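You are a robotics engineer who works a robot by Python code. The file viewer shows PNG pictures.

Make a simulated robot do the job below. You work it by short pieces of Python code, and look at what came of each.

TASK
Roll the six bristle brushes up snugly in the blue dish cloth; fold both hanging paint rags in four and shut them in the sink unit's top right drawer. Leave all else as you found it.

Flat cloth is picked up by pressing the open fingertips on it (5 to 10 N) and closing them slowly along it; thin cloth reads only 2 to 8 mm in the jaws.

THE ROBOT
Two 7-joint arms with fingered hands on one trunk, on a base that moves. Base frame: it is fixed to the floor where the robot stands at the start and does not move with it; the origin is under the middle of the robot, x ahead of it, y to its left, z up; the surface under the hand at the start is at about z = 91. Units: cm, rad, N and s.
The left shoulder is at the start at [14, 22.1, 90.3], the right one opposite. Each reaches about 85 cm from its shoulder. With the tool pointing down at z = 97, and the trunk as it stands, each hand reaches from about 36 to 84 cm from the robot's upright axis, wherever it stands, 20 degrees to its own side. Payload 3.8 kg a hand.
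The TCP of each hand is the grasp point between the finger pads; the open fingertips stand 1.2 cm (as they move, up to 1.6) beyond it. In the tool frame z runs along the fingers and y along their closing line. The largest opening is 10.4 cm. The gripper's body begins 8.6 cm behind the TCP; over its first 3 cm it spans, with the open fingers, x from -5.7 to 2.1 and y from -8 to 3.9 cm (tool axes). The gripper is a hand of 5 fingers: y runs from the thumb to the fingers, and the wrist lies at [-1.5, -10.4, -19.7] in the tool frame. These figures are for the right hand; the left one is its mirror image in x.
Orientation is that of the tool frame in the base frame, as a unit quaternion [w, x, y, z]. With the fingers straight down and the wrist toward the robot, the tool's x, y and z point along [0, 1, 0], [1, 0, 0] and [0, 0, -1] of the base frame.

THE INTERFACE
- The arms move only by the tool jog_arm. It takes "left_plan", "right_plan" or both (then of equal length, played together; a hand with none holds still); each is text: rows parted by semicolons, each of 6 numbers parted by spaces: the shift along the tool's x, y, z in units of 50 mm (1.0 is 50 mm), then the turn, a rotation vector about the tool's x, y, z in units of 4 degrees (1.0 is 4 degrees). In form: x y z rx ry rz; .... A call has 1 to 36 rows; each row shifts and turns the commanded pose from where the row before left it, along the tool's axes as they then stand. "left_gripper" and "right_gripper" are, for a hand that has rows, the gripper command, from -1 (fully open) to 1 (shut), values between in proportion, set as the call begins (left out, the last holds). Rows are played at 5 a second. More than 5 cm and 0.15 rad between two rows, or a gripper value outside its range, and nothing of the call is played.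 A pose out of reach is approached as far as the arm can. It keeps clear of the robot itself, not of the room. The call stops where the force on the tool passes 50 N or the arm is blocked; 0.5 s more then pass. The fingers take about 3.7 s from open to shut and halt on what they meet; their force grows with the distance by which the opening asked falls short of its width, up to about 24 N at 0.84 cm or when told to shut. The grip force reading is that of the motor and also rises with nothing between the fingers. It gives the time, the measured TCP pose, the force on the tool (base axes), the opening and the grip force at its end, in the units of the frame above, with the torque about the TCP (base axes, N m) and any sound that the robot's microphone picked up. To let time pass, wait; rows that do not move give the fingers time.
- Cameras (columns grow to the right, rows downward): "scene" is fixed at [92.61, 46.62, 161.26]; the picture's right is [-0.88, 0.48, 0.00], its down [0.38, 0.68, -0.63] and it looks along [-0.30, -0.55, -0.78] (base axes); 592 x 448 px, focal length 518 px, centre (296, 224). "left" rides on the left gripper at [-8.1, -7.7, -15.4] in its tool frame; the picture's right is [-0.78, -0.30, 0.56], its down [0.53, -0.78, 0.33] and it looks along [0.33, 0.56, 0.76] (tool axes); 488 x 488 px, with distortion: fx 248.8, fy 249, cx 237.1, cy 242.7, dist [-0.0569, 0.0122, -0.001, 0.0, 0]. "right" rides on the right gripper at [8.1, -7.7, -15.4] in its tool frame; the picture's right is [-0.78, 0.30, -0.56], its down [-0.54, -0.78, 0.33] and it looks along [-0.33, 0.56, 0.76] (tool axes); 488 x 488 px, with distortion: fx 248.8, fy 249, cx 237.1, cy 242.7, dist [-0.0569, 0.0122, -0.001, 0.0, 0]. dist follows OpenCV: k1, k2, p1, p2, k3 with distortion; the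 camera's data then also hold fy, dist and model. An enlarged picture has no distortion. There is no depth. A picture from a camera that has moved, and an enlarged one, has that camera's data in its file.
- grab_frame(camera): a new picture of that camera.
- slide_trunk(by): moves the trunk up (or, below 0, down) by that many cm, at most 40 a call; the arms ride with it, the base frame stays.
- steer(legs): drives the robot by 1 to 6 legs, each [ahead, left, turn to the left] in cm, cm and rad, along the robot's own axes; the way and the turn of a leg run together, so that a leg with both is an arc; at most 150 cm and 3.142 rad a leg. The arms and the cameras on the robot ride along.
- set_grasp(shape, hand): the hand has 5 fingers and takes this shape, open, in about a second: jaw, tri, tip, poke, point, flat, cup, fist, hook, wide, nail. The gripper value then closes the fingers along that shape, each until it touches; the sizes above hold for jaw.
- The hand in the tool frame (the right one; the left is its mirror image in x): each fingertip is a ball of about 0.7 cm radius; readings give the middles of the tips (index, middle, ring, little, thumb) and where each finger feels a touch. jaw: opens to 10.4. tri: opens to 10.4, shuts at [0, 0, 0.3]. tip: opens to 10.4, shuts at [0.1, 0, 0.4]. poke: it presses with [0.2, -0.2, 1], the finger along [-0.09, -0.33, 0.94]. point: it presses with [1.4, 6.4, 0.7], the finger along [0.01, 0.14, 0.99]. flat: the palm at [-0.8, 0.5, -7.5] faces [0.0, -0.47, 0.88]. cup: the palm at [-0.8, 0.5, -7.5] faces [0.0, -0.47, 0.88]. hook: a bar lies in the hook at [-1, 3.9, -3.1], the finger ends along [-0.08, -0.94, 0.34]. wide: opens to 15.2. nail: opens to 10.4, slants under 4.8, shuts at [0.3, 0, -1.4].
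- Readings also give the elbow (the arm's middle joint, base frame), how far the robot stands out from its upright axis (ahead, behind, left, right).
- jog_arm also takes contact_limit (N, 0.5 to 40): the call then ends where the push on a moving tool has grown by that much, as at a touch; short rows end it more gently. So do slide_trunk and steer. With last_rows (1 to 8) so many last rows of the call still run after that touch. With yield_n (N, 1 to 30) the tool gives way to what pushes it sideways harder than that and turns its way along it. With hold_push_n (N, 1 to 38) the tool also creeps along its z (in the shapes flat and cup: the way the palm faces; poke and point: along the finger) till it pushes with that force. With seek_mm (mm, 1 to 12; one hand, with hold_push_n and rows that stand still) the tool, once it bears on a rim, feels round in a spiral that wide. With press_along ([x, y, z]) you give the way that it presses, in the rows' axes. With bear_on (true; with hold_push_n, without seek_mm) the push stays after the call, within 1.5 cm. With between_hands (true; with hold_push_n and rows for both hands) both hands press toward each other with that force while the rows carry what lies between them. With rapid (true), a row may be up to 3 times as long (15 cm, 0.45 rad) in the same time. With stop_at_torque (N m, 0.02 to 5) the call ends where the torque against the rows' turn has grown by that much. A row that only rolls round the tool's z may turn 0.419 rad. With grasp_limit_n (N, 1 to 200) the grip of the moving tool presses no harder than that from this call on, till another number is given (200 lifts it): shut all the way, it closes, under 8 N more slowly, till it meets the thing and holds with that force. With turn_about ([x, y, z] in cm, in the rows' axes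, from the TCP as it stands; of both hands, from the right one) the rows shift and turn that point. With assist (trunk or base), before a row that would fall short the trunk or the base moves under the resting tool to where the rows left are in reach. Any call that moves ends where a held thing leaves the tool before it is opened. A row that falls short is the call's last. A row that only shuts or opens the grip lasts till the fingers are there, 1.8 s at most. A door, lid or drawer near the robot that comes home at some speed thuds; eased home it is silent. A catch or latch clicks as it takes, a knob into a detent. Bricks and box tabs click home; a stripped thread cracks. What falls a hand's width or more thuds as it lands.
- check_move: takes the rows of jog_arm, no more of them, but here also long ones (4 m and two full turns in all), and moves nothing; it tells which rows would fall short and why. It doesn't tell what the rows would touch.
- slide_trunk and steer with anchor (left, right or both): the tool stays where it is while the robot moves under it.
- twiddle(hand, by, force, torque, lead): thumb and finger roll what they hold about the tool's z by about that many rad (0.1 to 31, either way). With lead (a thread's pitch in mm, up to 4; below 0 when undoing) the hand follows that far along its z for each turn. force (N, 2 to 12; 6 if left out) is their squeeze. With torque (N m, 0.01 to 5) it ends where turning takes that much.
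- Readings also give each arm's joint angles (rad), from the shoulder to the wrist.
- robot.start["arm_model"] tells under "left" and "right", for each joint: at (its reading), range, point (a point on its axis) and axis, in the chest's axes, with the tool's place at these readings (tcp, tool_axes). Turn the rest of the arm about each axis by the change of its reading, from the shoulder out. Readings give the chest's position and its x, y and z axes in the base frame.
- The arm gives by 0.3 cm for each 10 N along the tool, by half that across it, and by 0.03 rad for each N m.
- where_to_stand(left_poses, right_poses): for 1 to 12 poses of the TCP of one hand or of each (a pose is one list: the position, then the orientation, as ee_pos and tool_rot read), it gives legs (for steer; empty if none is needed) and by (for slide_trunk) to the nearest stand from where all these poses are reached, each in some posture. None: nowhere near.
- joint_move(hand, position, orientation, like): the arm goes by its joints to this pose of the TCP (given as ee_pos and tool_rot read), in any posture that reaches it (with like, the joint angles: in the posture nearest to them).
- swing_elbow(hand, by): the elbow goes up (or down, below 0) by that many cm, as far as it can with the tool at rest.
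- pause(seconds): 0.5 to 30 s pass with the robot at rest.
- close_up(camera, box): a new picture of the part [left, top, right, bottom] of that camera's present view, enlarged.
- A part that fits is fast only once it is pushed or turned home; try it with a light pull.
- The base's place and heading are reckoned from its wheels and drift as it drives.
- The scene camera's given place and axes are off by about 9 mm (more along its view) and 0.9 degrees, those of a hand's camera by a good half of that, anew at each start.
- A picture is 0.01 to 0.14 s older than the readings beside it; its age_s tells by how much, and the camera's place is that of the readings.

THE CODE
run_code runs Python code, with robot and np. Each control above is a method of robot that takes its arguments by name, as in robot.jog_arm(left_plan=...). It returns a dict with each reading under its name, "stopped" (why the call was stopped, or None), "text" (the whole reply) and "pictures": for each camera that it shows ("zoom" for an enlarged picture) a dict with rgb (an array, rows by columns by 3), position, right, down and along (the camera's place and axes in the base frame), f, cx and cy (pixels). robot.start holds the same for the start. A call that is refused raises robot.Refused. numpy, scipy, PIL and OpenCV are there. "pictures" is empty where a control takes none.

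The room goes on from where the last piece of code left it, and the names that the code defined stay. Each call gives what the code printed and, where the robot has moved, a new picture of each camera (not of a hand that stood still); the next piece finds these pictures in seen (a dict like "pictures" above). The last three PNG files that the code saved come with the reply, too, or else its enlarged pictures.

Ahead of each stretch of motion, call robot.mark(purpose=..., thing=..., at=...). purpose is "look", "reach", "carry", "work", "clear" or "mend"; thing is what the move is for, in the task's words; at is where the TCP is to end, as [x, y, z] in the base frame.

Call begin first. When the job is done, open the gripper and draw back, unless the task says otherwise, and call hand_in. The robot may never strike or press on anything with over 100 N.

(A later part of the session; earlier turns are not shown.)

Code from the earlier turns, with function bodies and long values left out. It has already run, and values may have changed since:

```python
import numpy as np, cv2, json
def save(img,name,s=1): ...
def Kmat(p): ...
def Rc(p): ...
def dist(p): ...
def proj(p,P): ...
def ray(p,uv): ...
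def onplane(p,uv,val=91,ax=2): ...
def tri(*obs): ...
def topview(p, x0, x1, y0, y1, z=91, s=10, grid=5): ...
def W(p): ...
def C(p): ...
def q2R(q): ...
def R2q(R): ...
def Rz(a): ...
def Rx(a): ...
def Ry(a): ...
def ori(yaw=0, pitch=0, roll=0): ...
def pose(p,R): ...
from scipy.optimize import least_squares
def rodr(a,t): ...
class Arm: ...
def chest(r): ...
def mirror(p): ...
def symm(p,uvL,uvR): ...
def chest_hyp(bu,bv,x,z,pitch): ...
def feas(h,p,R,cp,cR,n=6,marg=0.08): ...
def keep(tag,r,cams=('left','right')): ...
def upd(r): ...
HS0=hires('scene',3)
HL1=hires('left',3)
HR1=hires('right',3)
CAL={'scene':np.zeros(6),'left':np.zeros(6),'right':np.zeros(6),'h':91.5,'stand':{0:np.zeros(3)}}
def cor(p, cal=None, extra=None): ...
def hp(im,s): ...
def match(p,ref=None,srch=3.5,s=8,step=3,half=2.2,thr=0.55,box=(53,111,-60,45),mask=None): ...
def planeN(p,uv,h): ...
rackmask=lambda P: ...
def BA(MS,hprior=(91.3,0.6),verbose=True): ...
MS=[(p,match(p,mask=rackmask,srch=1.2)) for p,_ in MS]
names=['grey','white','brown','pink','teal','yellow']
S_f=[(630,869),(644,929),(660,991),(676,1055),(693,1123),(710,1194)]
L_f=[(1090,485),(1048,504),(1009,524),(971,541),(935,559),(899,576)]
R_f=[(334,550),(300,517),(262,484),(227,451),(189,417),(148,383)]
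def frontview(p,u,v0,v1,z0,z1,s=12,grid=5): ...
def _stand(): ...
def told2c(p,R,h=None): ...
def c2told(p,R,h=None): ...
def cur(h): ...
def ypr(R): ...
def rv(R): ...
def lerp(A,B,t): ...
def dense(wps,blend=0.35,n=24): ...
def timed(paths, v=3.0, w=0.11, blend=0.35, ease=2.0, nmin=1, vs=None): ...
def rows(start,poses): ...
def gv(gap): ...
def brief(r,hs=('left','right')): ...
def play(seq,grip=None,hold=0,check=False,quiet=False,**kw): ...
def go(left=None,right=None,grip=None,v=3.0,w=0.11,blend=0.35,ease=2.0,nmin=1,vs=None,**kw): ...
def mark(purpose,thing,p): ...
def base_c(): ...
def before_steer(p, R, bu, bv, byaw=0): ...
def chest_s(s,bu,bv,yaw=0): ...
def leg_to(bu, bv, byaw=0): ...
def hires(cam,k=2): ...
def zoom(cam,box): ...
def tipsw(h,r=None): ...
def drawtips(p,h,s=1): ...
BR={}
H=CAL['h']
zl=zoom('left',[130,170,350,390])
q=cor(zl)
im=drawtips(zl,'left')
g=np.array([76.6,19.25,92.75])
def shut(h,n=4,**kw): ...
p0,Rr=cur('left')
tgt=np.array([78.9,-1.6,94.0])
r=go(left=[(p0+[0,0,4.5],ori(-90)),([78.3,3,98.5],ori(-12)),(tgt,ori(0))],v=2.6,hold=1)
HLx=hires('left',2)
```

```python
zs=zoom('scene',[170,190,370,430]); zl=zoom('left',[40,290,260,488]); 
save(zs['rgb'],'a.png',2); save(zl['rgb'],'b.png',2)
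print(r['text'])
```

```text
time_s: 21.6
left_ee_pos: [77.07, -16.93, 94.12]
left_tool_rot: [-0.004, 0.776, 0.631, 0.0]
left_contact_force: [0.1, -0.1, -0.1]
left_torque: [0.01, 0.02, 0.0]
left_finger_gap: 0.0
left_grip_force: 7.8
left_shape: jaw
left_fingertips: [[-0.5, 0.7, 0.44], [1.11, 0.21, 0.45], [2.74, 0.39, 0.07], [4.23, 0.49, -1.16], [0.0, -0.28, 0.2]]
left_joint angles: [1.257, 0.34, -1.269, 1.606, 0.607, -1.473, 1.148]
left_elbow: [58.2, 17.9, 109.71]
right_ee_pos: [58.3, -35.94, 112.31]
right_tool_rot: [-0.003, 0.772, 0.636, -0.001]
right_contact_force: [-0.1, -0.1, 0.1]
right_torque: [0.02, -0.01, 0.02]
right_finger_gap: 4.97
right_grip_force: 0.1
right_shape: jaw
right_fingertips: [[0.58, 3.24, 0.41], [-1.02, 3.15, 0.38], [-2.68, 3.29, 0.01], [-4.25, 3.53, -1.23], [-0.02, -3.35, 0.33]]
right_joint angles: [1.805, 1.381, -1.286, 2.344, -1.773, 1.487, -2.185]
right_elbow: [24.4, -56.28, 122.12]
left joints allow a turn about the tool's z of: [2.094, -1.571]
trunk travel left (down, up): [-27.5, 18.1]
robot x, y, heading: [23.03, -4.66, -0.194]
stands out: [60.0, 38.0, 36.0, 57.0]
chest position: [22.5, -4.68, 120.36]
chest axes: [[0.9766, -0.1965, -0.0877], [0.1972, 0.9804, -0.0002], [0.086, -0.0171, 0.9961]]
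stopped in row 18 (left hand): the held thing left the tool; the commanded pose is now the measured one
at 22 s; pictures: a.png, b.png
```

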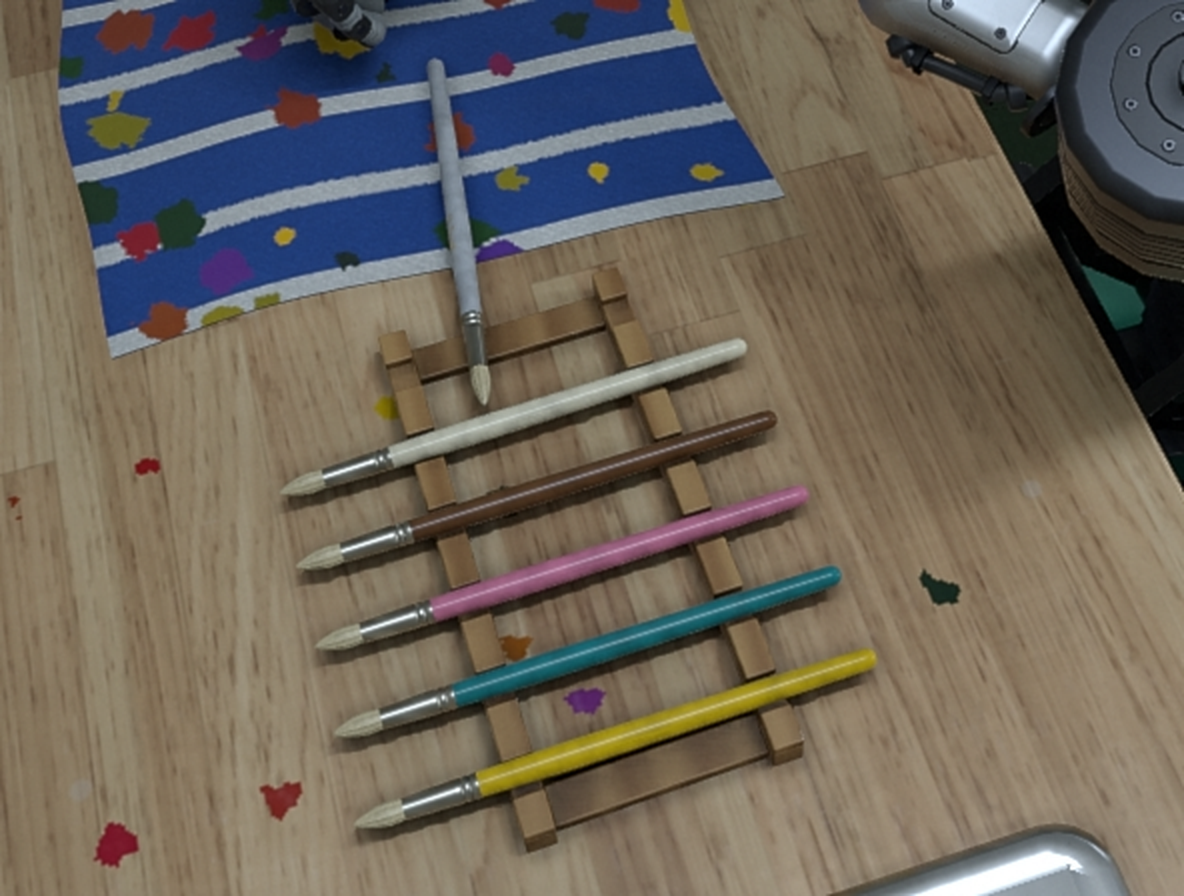

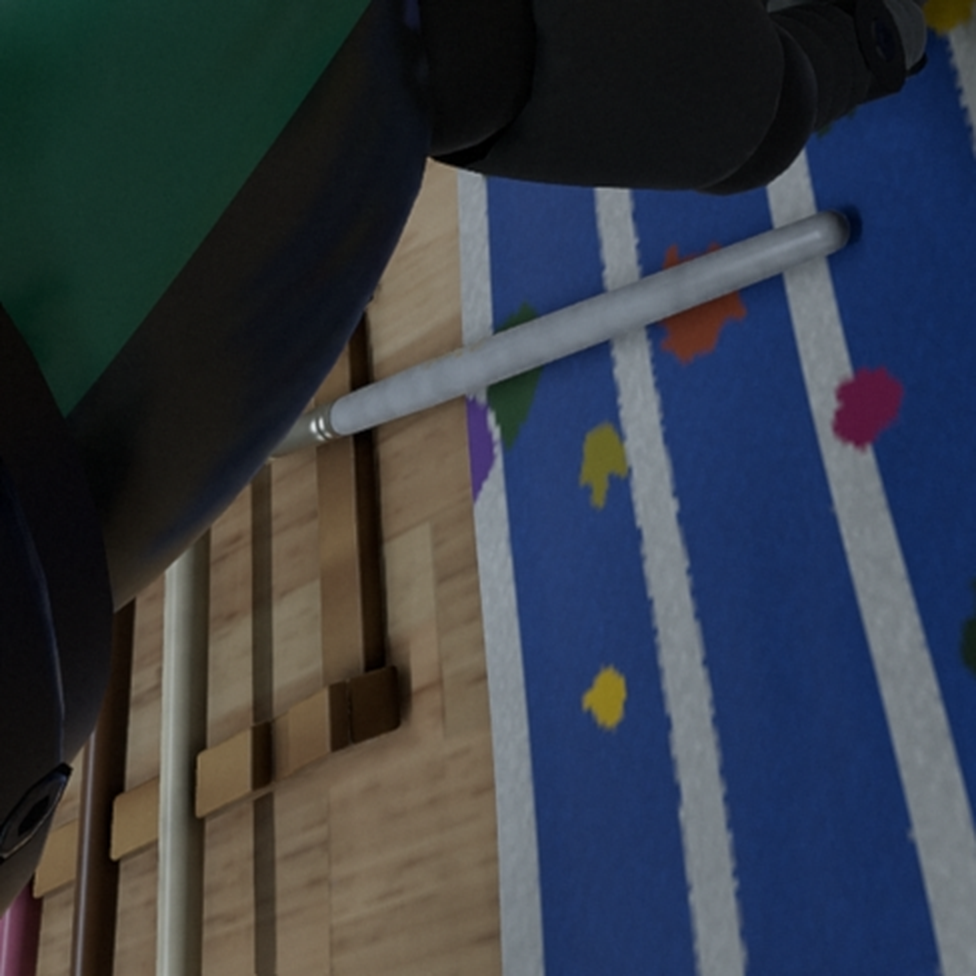

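```python
m=match(HLx,mask=lambda P:rackmask(P),srch=1.5); print(len(m)); MS.append((HLx,m)); BA(MS,verbose=False); print(HLx['extra'][:3],np.degrees(HLx['extra'][3:]))
zl['extra']=HLx['extra']
a,b=cor(zs),cor(zl)
h2=lambda x,y:(x/2-0.25,y/2-0.25)
E=tri((a,h2(436,68)),(b,h2(832,231))); F=tri((a,h2(470,313)),(b,h2(333,420))); print(E,F)
cs,cl,cr=cor(HS0),cor(HL1),cor(HR1); H=CAL['h']
for n,aa,bb,c in zip(names,S_f,L_f,R_f): BR[n]=tri((cs,aa),(cl,bb),(cr,c))[0]
print(BR)
ends=[(740,347),(770,418),(802,494),(834,574),(869,658)]; fer=[(390,457),(411,530),(433,608),(455,694),(479,782)]
for n,e,f in zip(names[1:],ends,fer): print(n,onplane(a,h2(*e),H+1.57).round(2),onplane(a,h2(*f),H+1.62).round(2))
print(cur('left')[0])
```

```text
63
scene [-0.32 -0.25 -0.92] [ 0.11 -0.75  0.4 ]
left [-0.07  0.45  0.2 ] [-0.29  0.12  0.05]
right [-0.11 -0.54  0.19] [-0.34  0.53 -0.02]
h 91.3 {0: array([0., 0., 0.]), 1: array([-0.04 ,  0.115, -0.001])}
[-0.01013821  0.01946924  0.00022936] [-0.16687119  0.06931588  0.11179037]
(array([76.63,  2.42, 91.6 ]), array([0., 0.])) (array([78.25, 17.35, 92.56]), array([0.09, 0.09]))
{'grey': array([83.12, 19.13, 92.91]), 'white': array([83.21, 22.76, 92.93]), 'brown': array([83.14, 26.39, 92.93]), 'pink': array([83.19, 29.92, 92.98]), 'teal': array([83.16, 33.48, 92.98]), 'yellow': array([83.11, 37.08, 93.03])}
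white [67.89 22.69 92.87] [83.04 23.37 92.92]
brown [67.79 26.32 92.87] [82.92 26.83 92.92]
pink [67.69 30.   92.87] [82.8  30.32 92.92]
teal [67.65 33.64 92.87] [82.76 33.93 92.92]
yellow [67.57 37.26 92.87] [82.68 37.43 92.92]
[78.82212694 -1.26516586 94.12      ]
at 22 s; pictures: none, as the robot has not moved
```

```python
g=np.array([77.62,11.6,92.6]); Rg=ori(-6.2)
mark('mend','grey bristle brush',g)
r=upd(robot.set_grasp(shape='tri',hand='left')); print(r['left_fingertips'])
r=go(left=[([78.2,3,96.3],ori(-3)),(g+[0,0,3.5],Rg),(g+[0,0,1.0],Rg)],v=1.2,grip={'left':2.2},nmin=15); print(r['left_fingertips'])
zl=zoom('left',[130,170,350,390]); save(drawtips(zl,'left'),'a.png',1.5)
```

```text
[[-0.83, 5.4, 0.39], [0.93, 5.34, 0.41], [2.45, -0.87, -5.28], [3.61, -0.9, -5.9], [-0.1, -5.53, 0.33]]
stopped: None t 26.1
  left uvz [77.56 11.66 93.5 ] ypr [-6.   0.2 -0.1] F [-0.   0.1  0.2] gap 2.16 grip 0.0 q [ 1.16  0.77 -1.18  1.87  0.72 -1.3   0.94]
   > left joints allow a turn about the tool's z of: [2.793, -2.443]
[[-0.99, 1.77, 0.42], [0.88, 1.79, 0.37], [2.48, -0.79, -5.51], [3.71, -0.7, -6.08], [0.01, -1.88, 0.28]]
at 26 s; pictures: scene, left, a.png
```

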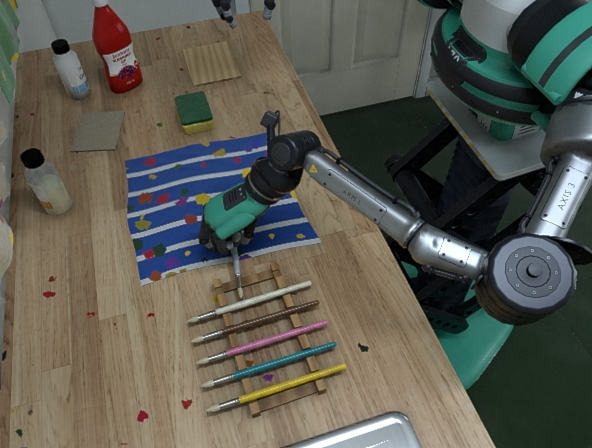

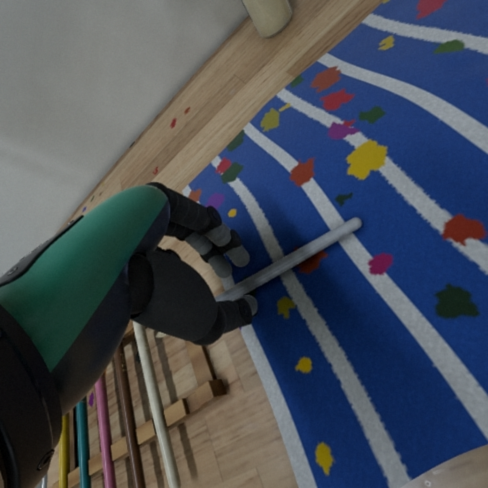

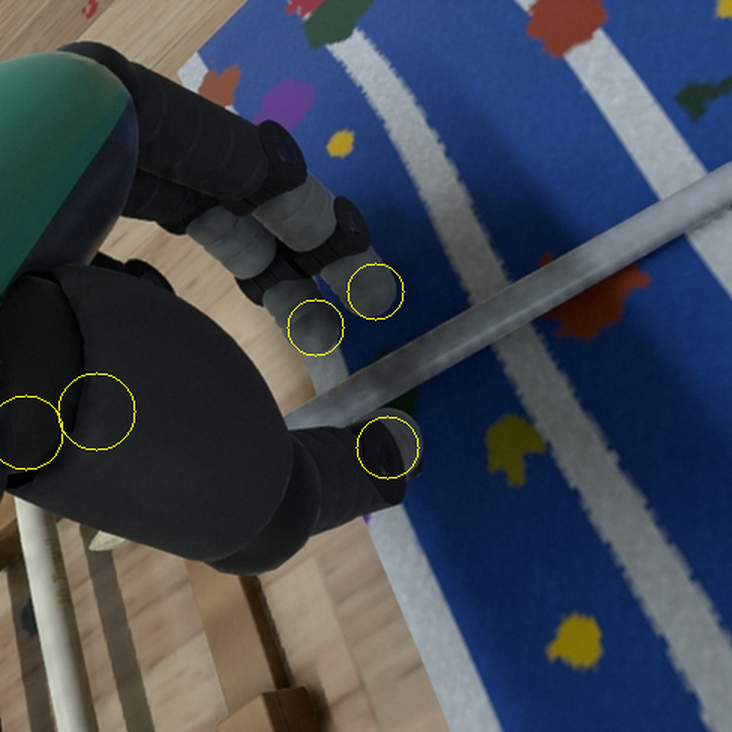

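```python
r=go(left=[(g+[0,0,-0.8],Rg)],v=0.25,ease=0,contact_limit=2.0); print(r['left_fingertips'])
```

```text
stopped: stopped in row 7 (left hand): the force on the tool changed by as much as was asked; the commanded pose now lies on the row's line, as far along as the tool got t 28.0
  left uvz [77.53 11.56 92.27] ypr [-6.1 -0.1 -0.1] F [-0.1  0.2  0.9] gap 2.18 grip 0.1 q [ 1.14  0.76 -1.18  1.86  0.71 -1.28  0.94]
   > left joints allow a turn about the tool's z of: [2.618, -2.618]
   > stopped in row 7 (left hand): the force on the tool changed by as much as was asked; the commanded pose now lies on the row's line, as far along as the tool got
[[-0.99, 1.77, 0.42], [0.92, 1.79, 0.25], [2.48, -0.79, -5.51], [3.71, -0.7, -6.08], [0.01, -1.88, 0.28]]
at 28 s; pictures: scene, left
```

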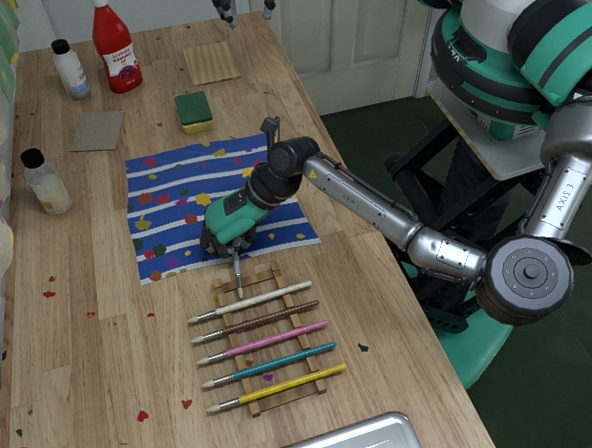

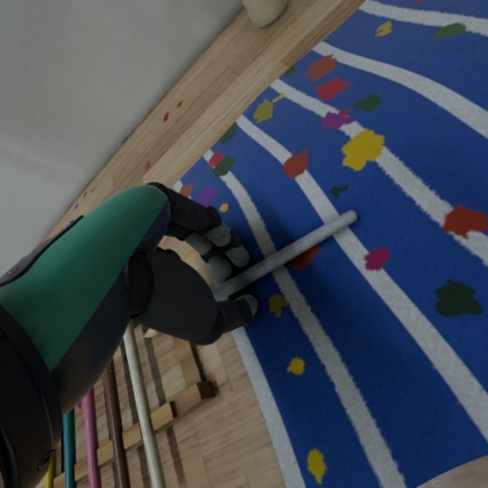

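```python
r=upd(robot.jog_arm(left_plan='0 0 -0.016 0 0 0;0 0 0 0 0 0;0 0 0 0 0 0;0 0 0 0 0 0',left_gripper=1,grasp_limit_n=4)); brief(r,('left',)); print(r['left_fingertips'])
save(zoom('left',[130,170,350,390])['rgb'],'b.png',1.5)
```

```text
stopped: None t 29.3
  left uvz [77.58 11.56 92.36] ypr [-6.1 -0.1 -0.1] F [0.1 0.3 1.2] gap 0.17 grip 4.2 q [ 1.14  0.76 -1.18  1.86  0.71 -1.28  0.94]
   > left_mean force: [0.05, 0.1, 0.38]
   > left_touch: [[-0.8, 0.67, 0.64], [0.87, 0.62, 0.61], -, -, [0.09, -0.4, 0.64]]
   > right_mean force: [0.06, -0.19, -0.08]
   > left joints allow a turn about the tool's z of: [2.618, -2.618]
[[-0.97, 1.05, 0.48], [0.89, 1.08, 0.53], [2.49, -0.65, -5.74], [3.62, -0.79, -6.4], [0.02, -1.09, 0.38]]
at 29 s; pictures: scene, left, b.png
```

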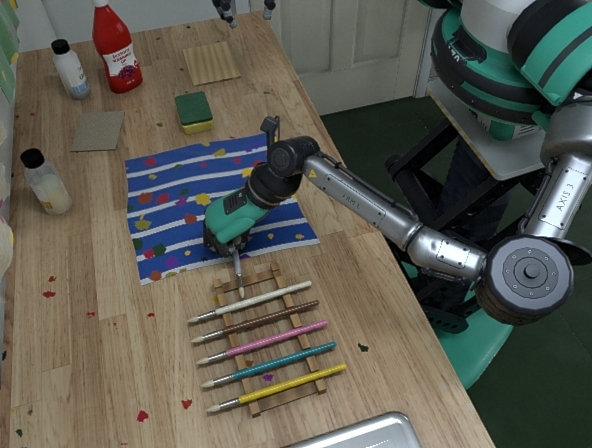

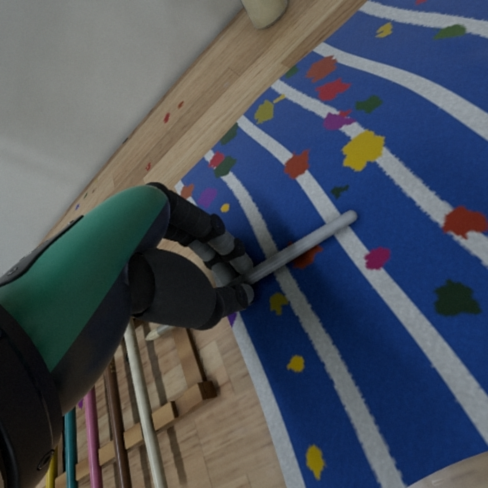

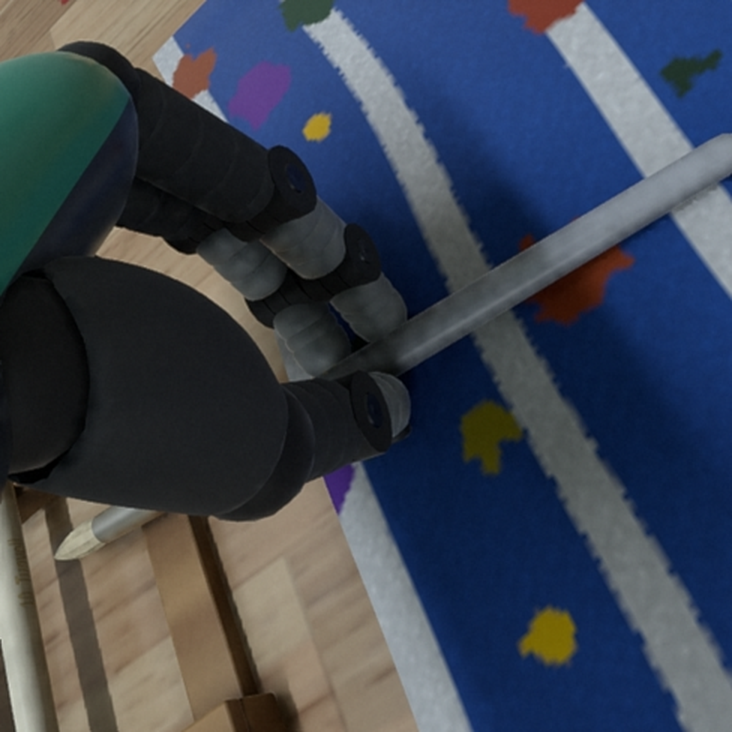

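```python
p0,Rr=cur('left')
tgt=np.array([78.9,-1.1,92.55])
mark('carry','grey bristle brush',tgt)
r=go(left=[(p0+[0,-1.5,0.5],ori(-6)),([78.7,1,92.85],ori(-1)),(tgt,ori(0))],v=1.2,hold=1); print(r['left_fingertips'])
save(zoom('left',[130,170,350,390])['rgb'],'b.png',1.5)
```

```text
stopped: None t 32.8
  left uvz [78.97 -1.15 92.69] ypr [-0.1  0.4  0.1] F [1.1 0.2 4. ] gap 0.14 grip 4.0 q [ 1.21  0.34 -1.25  1.6   0.56 -1.45  1.15]
   > left_touch: [[-0.78, 0.37, 0.8], [0.49, 0.45, 1.03], -, -, [-0.01, -0.06, 0.67]]
   > left joints allow a turn about the tool's z of: [2.094, -1.571]
[[-0.92, 0.85, 0.42], [0.97, 0.82, 0.28], [2.48, -0.59, -6.29], [3.64, -0.66, -6.74], [0.01, -0.37, 0.15]]
at 33 s; pictures: scene, left, b.png
```

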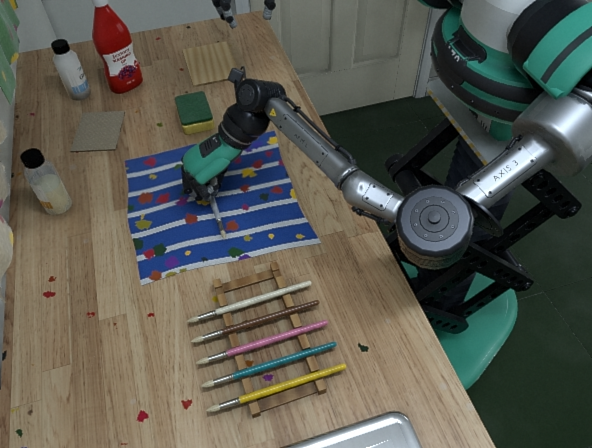

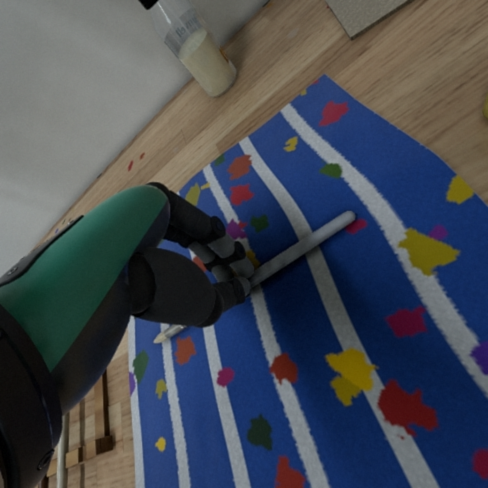

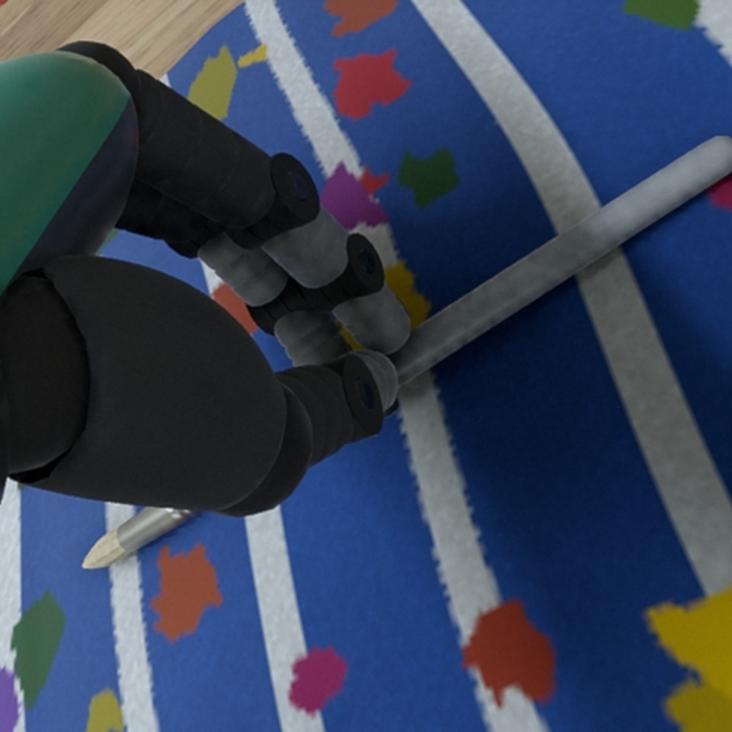

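```python
p0,Rr=cur('left')
mark('clear','grey bristle brush',p0+[0,0,3])
r=play({'left':[(p0,Rr)]*3},grip={'left':2.0},quiet=True)
g=np.array([76.6,23.1,92.3]); Rg=ori(-90+2.5)
mark('reach','white bristle brush',g)
r=go(left=[(p0+[0,0,4.0],ori(0)),(g+[0,0,5.5],Rg),(g+[0,0,2.2],Rg)],v=3.0,w=0.13,vs=[2,3,1.5],blend=0.3)
zl=zoom('left',[130,170,350,390]); q=cor(zl); im=drawtips(zl,'left')
a=proj(q,[67.9,22.69,H+1.5]);b=proj(q,[83.04,23.37,H+1.5]); cv2.line(im,tuple(int(x) for x in a),tuple(int(x) for x in b),(255,0,0),1)
save(im,'a.png',1.5)
save(topview(cor(zoom('scene',[110,110,350,310])),60,96,-18,18,91.7,20),'c.png')
```

```text
stopped: None t 38.7
  left uvz [76.44 23.24 94.29] ypr [-87.4   0.1  -0.7] F [ 1.1 -0.4  0.5] gap 2.02 grip 0.0 q [ 1.15  0.86 -0.97  1.33  1.8  -1.44 -1.17]
   > left joints allow a turn about the tool's z of: [1.92, -3.84]
at 39 s; pictures: scene, left, a.png, c.png
```

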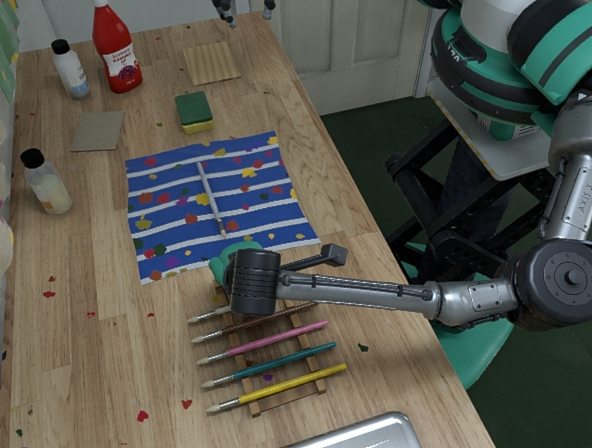

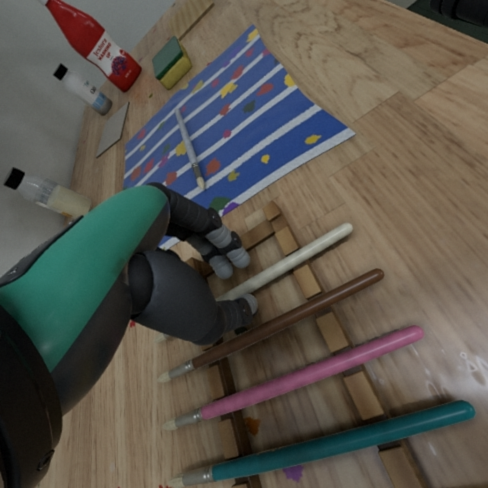

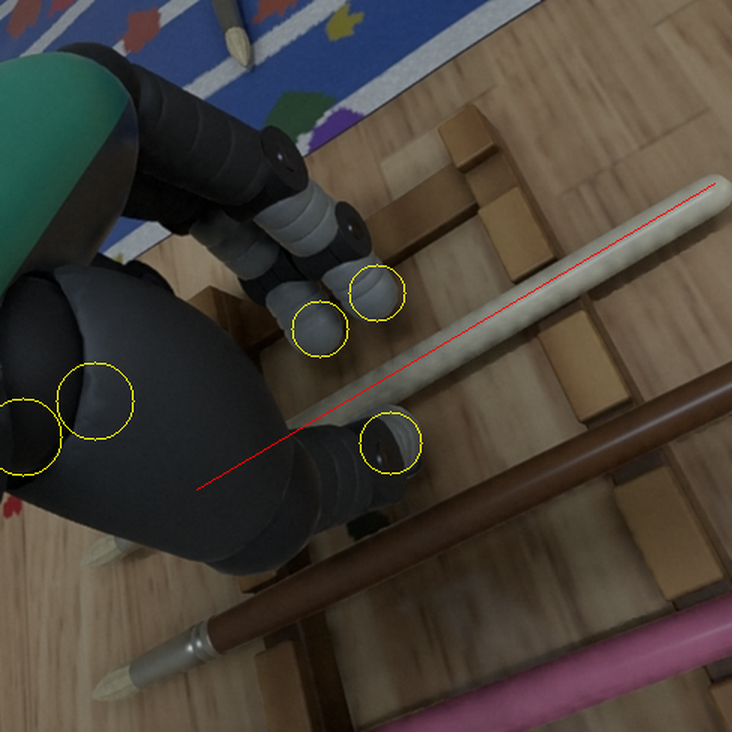

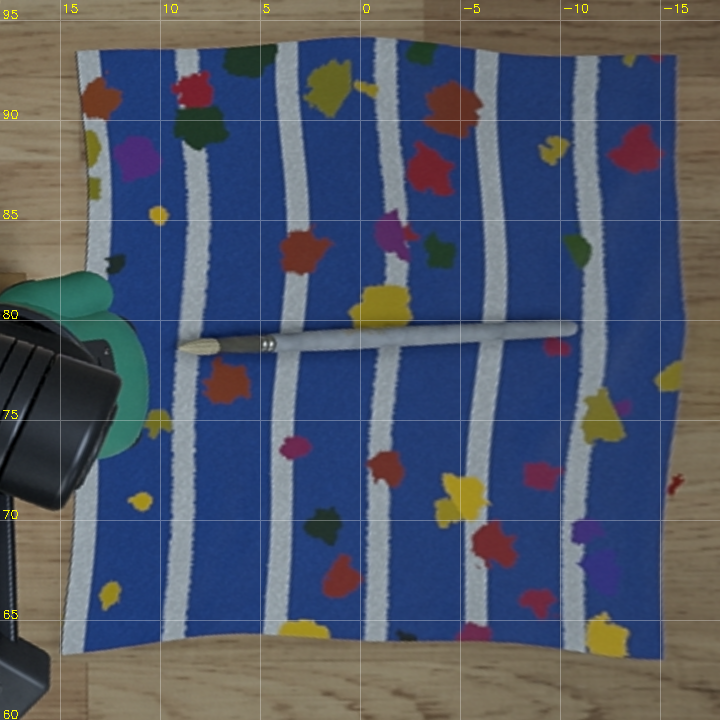

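```python
g=np.array([76.7,23.22,92.3])
r=go(left=[(g,Rg)],v=0.8,ease=1,hold=1); print(r['left_fingertips'])
r=shut('left',grasp_limit_n=4)
save(zoom('left',[130,170,350,390])['rgb'],'b.png',1.5)
```

```text
stopped: None t 39.8
  left uvz [76.72 23.2  92.36] ypr [-87.4  -0.1   0.4] F [ 1.  -0.3  0.7] gap 2.02 grip 0.0 q [ 1.12  0.85 -0.97  1.33  1.78 -1.4  -1.2 ]
   > left joints allow a turn about the tool's z of: [1.92, -3.84]
[[-0.9, 1.74, 0.44], [0.87, 1.72, 0.4], [2.43, -0.64, -5.64], [3.66, -0.85, -6.25], [0.02, -1.78, 0.31]]
stopped: None t 41.7
  left uvz [76.73 23.2  92.32] ypr [-87.4  -0.1   0.4] F [ 0.9 -0.   0.6] gap 0.0 grip 4.3 q [ 1.12  0.85 -0.97  1.33  1.78 -1.4  -1.2 ]
   > left_mean force: [0.94, -0.44, 0.61]
   > left_touch: [[-0.88, 0.2, -1.31], -, -, -, [-0.03, -0.46, -0.61]]
   > right_mean force: [-0.05, -0.15, 0.1]
   > left joints allow a turn about the tool's z of: [1.92, -3.84]
[[-0.89, 0.16, 0.33], [0.87, 0.17, 0.36], [2.44, -0.76, -6.05], [3.62, -0.69, -6.75], [0.02, -0.74, 0.36]]
at 42 s; pictures: scene, left, b.png
```

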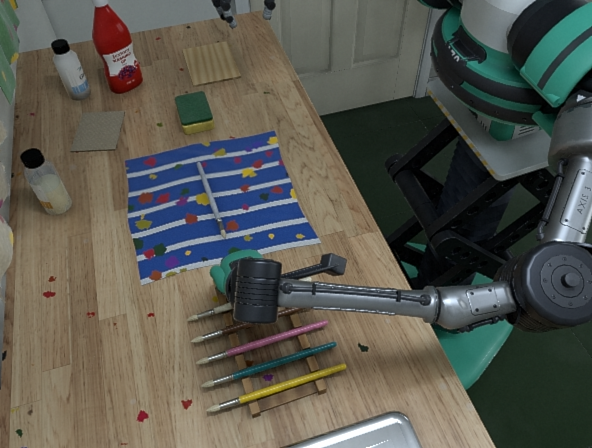

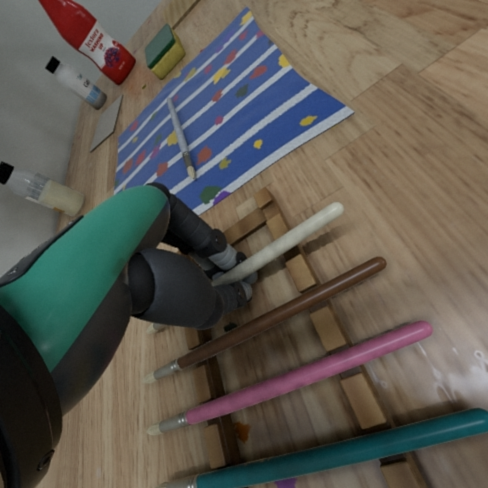

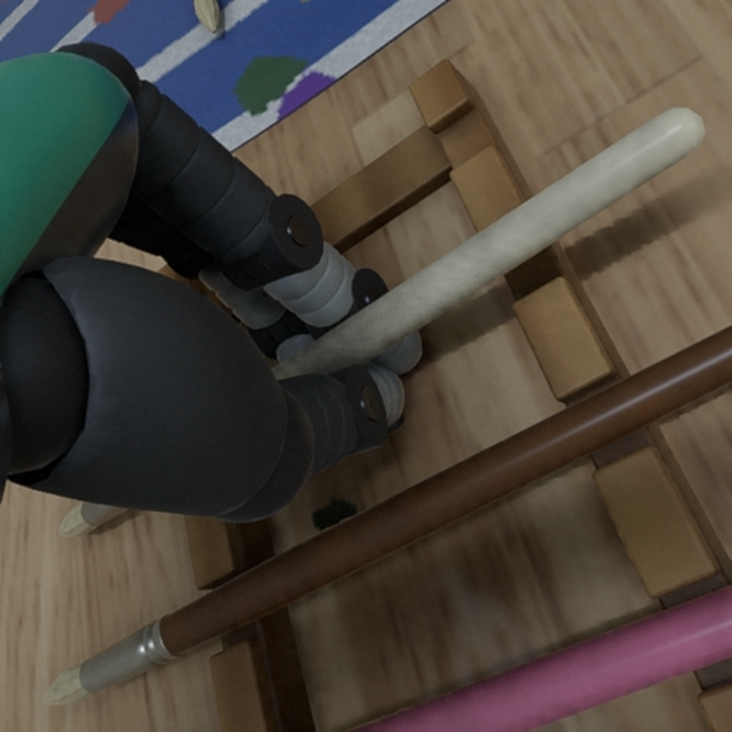

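```python
p0,Rr=cur('left')
mark('carry','white bristle brush',[77.9,-1.1,92.6])
r=go(left=[(p0+[0,0,2.0],Rg)],v=0.5,ease=1,hold=1); print(r['left_fingertips'])
zl=zoom('left',[130,170,350,390]); save(zl['rgb'],'b.png',1.5)
zs=zoom('scene',[170,250,370,400]); save(zs['rgb'],'a.png',1.5)
```

```text
stopped: None t 43.4
  left uvz [76.68 23.19 94.34] ypr [-87.7   0.1  -0.2] F [ 1.  -0.3  0.3] gap 0.0 grip 3.8 q [ 1.15  0.85 -0.96  1.32  1.8  -1.44 -1.18]
   > left_touch: [[-0.74, 0.13, -1.53], -, -, -, [-0.37, -0.84, -1.58]]
   > left joints allow a turn about the tool's z of: [1.745, -4.014]
[[-0.84, 0.15, 0.47], [0.87, 0.17, 0.36], [2.36, -0.48, -6.23], [3.55, -0.6, -6.74], [0.02, -0.74, 0.36]]
at 43 s; pictures: scene, left, b.png, a.png
```

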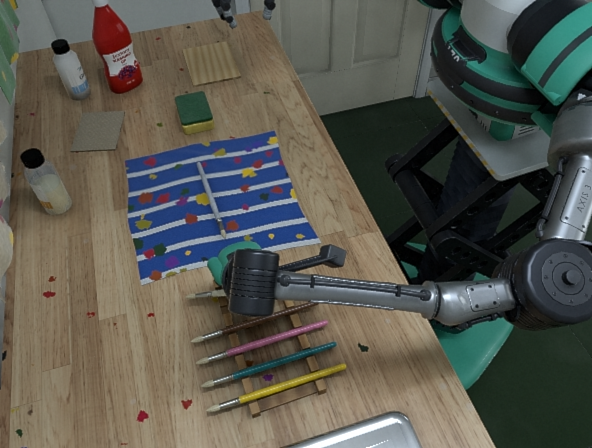

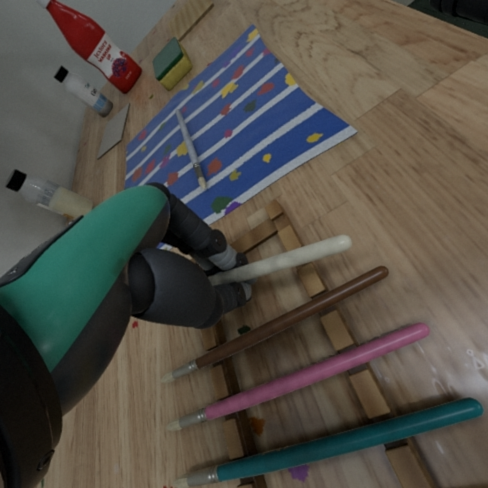

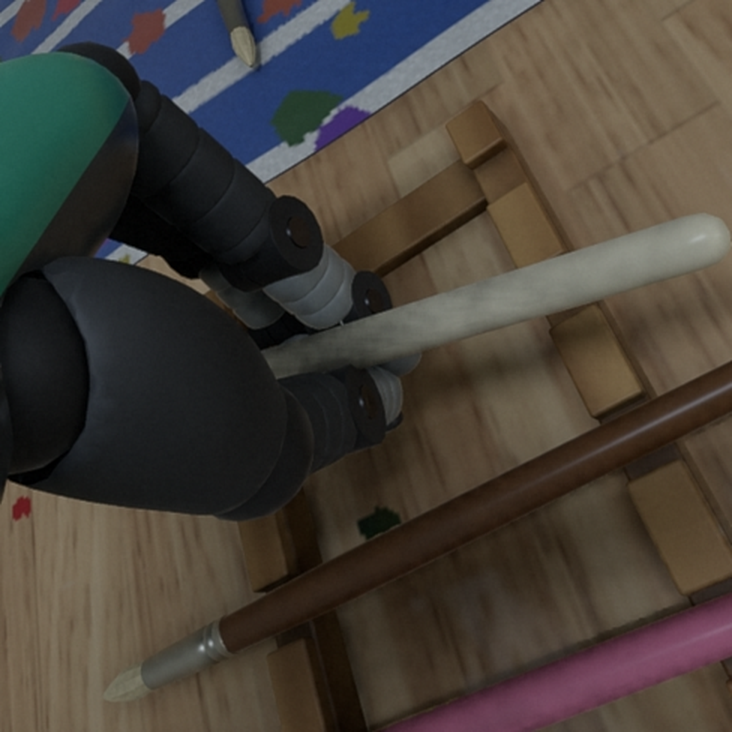

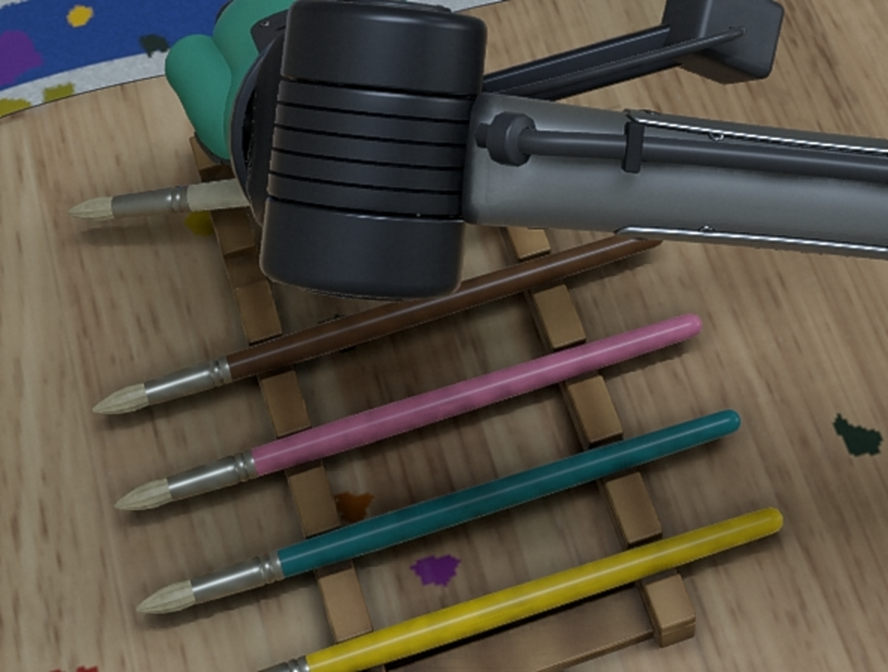

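```python
print(r['left_touch'])
a,b=cor(zs),cor(zl); p0,Rr=cur('left')
h15=lambda x,y:(x/1.5-1/6,y/1.5-1/6)
c0=p0+Rr@np.array([-0.55,-0.35,-1.55])
def f(x):
    e=x[:3]; d=np.array([np.cos(x[3])*np.cos(x[4]),np.sin(x[3])*np.cos(x[4]),np.sin(x[4])])
    return np.r_[proj(b,e)-h15(708,236),proj(a,e+15.1*d)-h15(189,198),proj(a,e+19.55*d)-h15(69,212),10*np.cross(c0-e,d)]
s=least_squares(f,[68,23,96,0,0]); print(s.x[:3],np.degrees(s.x[3:]),s.fun.round(1),p0,ypr(Rr))
```

```text
[[-0.74, 0.13, -1.53], None, None, None, [-0.37, -0.84, -1.58]]
[68.78622834 25.73702384 97.59336079] [-18.25225467 -11.79105615] [ 0.   0.2  0.8  0.7 -0.6 -0.1 -0.7 -0.8 -1.9] [76.6838776  23.19268134 94.34      ] [-87.7   0.1  -0.2]
at 43 s; pictures: none, as the robot has not moved
```

```python
tgt=np.array([77.7,-2.15,93.4])
r=go(left=[(p0+[0,-1,2.5],ori(-85)),([77.5,1,96.3],ori(12)),(tgt,ori(22))],v=2.0,w=0.10,ease=3,hold=1); print(r['left_fingertips'])
zl=zoom('left',[130,170,400,440]); save(zl['rgb'],'b.png',1.5)
zs=zoom('scene',[110,110,350,310]); save(zs['rgb'],'a.png',1.5)
```

```text
stopped: None t 48.6
  left uvz [77.69 -2.18 93.28] ypr [21.7  0.1  0.1] F [-0.5  0.3 -0.2] gap 0.0 grip 4.1 q [ 1.22  0.19 -1.26  1.52  0.47 -1.73  1.48]
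   > left_touch: [[-0.73, 0.02, -1.49], -, -, -, [-0.36, -0.76, -1.67]]
   > left joints allow a turn about the tool's z of: [2.618, -1.222]
[[-0.84, 0.15, 0.47], [0.87, 0.17, 0.36], [2.36, -0.48, -6.23], [3.55, -0.6, -6.74], [-0.03, -0.66, 0.29]]
at 49 s; pictures: scene, left, b.png, a.png
```

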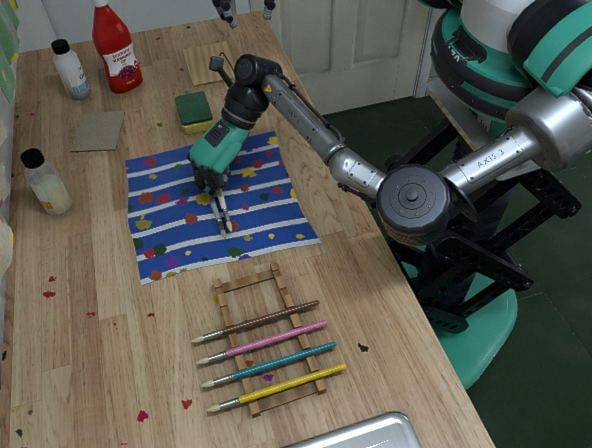

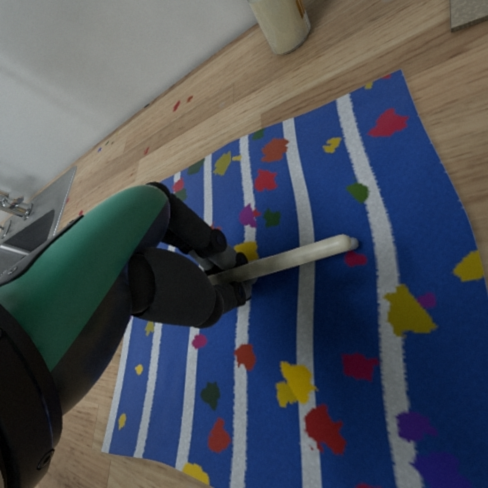

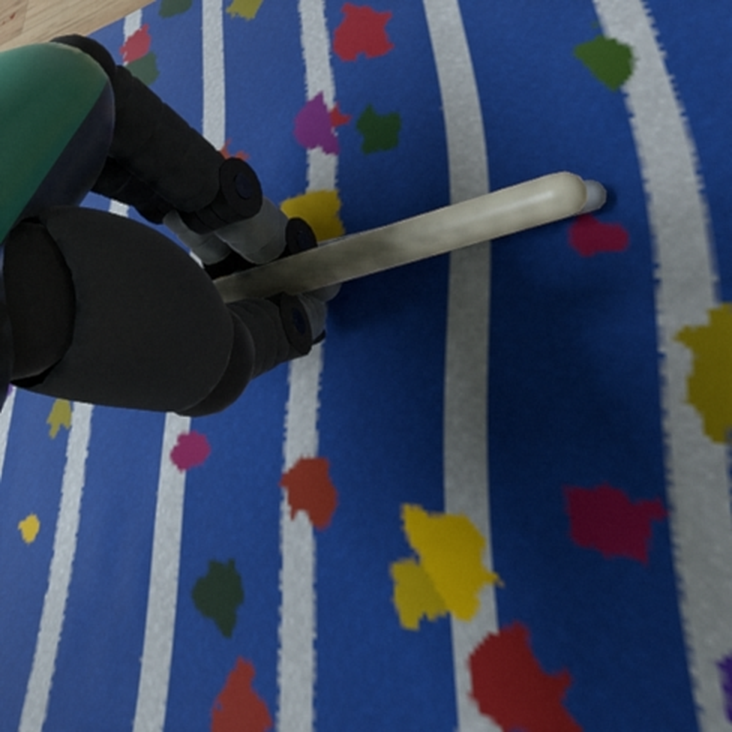

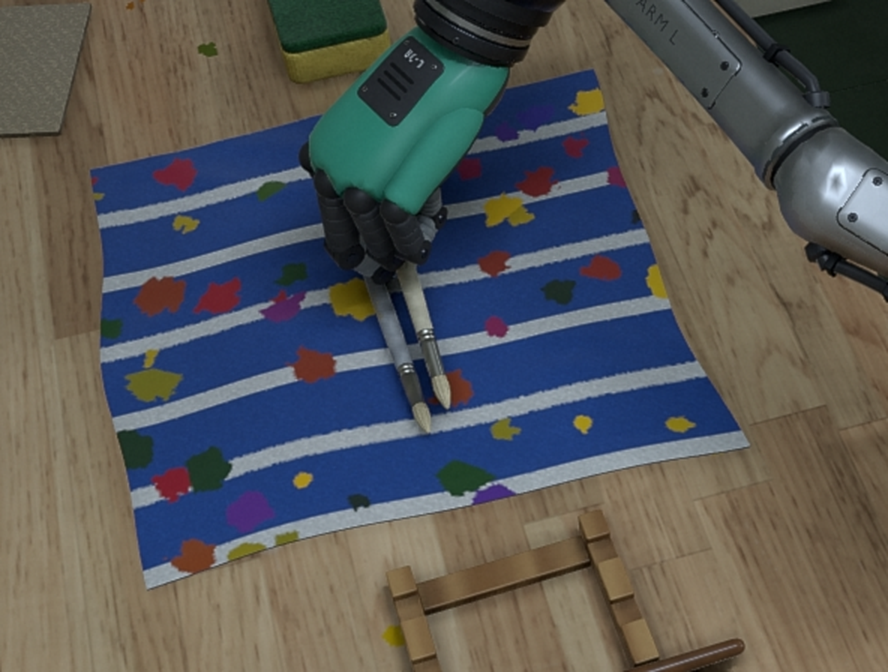

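```python
p0,Rr=cur('left')
mark('clear','white bristle brush',p0)
r=play({'left':[(p0,Rr)]*3},grip={'left':2.0})
zl=zoom('left',[130,170,400,440]); save(zl['rgb'],'b.png',1.5)
zs=zoom('scene',[110,110,350,310]); save(topview(cor(zs),60,96,-18,18,91.7,20),'c.png')
```

```text
stopped: None t 50.6
  left uvz [77.69 -2.18 93.29] ypr [21.7  0.1  0.1] F [-0.3  0.4 -0.2] gap 2.11 grip 0.0 q [ 1.22  0.19 -1.26  1.52  0.47 -1.73  1.48]
   > left_mean force: [-0.23, 0.4, -0.35]
   > right_mean force: [0.11, -0.26, -0.07]
   > left joints allow a turn about the tool's z of: [2.618, -1.222]
at 51 s; pictures: scene, left, b.png, c.png
```

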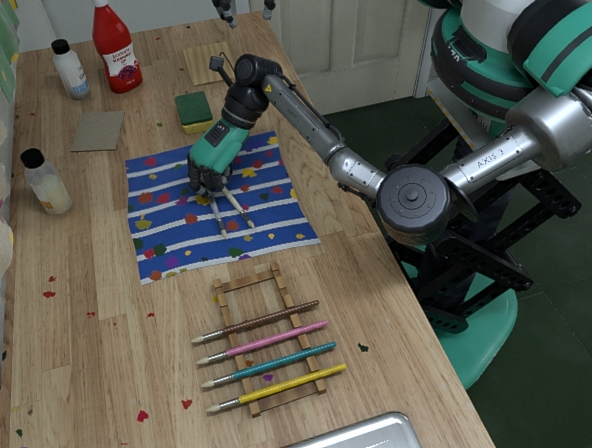

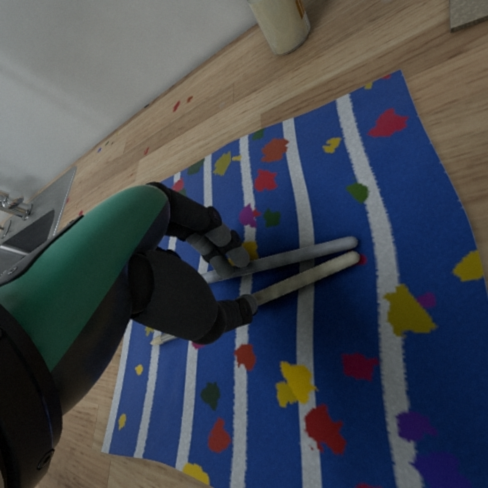

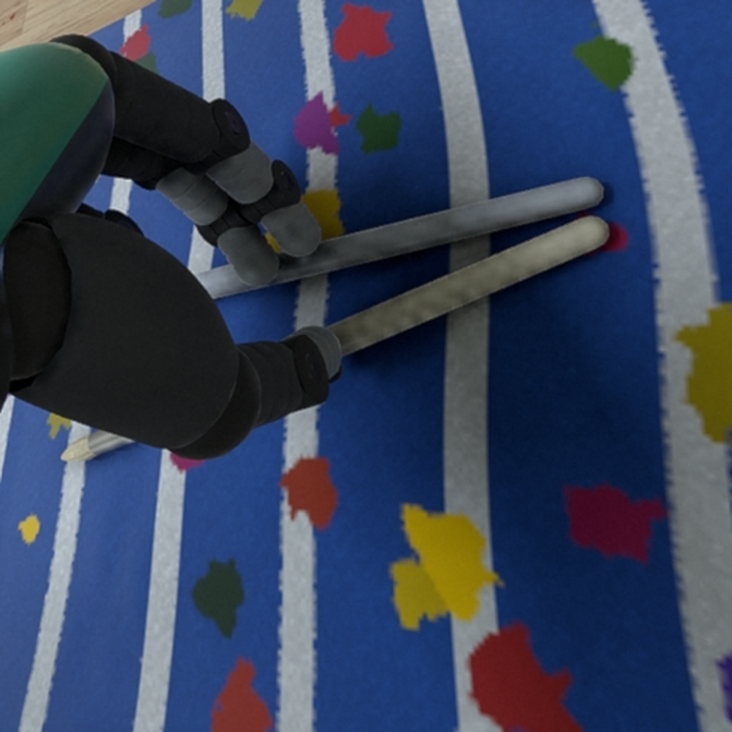

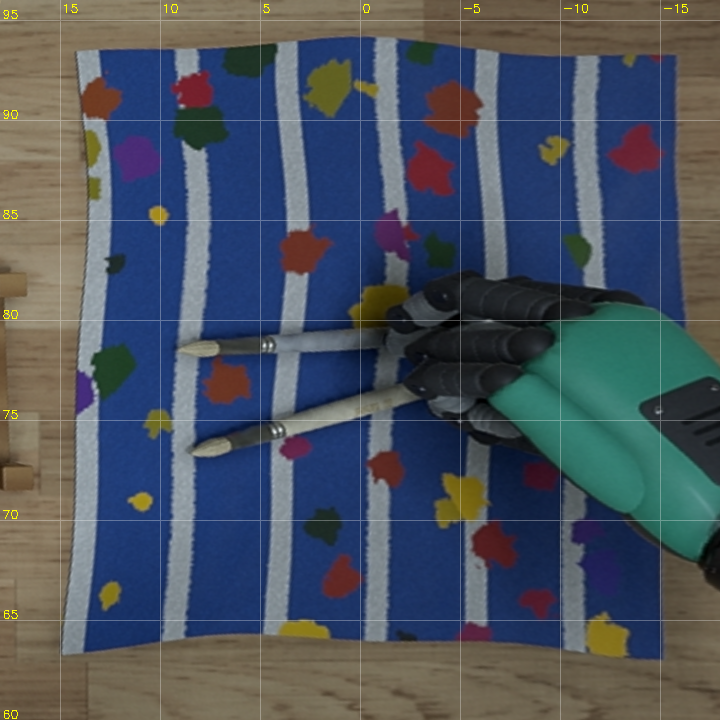

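```python
def rackfit(show=False):
    z=zoom('scene',[180,270,370,430]); s=20
    T=topview(cor(z),66,86,22,41,H+1.6,s,0); hsv=cv2.cvtColor(T,cv2.COLOR_RGB2HSV).astype(int); f=T.astype(float)
    M={'brown':(hsv[...,0]<13)&(hsv[...,1]>105)&(hsv[...,2]<110),'pink':(hsv[...,0]>150)&(hsv[...,1]>70),'teal':(abs(hsv[...,0]-92)<12)&(hsv[...,1]>110),'yellow':(abs(hsv[...,0]-26)<6)&(hsv[...,1]>190)}
    out={}
    for n,v0 in zip(names[2:],[26.6,30.2,33.8,37.4]):
        us=[];vs=[]
        for u in np.r_[np.arange(69,70.6,0.25),np.arange(73.2,80,0.25)]:
            r_=int((86-u)*s); c0=int((41-v0-1.2)*s); idx=np.nonzero(M[n][r_,c0:c0+int(2.4*s)])[0]
            if 12<len(idx)<30 and idx.max()-idx.min()<30: us.append(u); vs.append(41-(c0+(idx.min()+idx.max())/2)/s)
        if len(us)>8:
            k=np.polyfit(np.array(us)-77.8,vs,1); out[n]=(round(k[1],2),round(np.degrees(k[0]),1),len(us))
    if show: save(topview(cor(z),64,90,15,42,H+1.6,25),'a.png')
    return out
RK=rackfit(True); print(RK)
```

```text
{'pink': (np.float64(30.28), np.float64(1.4), 35), 'teal': (np.float64(33.88), np.float64(1.0), 35), 'yellow': (np.float64(37.47), np.float64(0.6), 26)}
at 51 s; pictures: a.png
```

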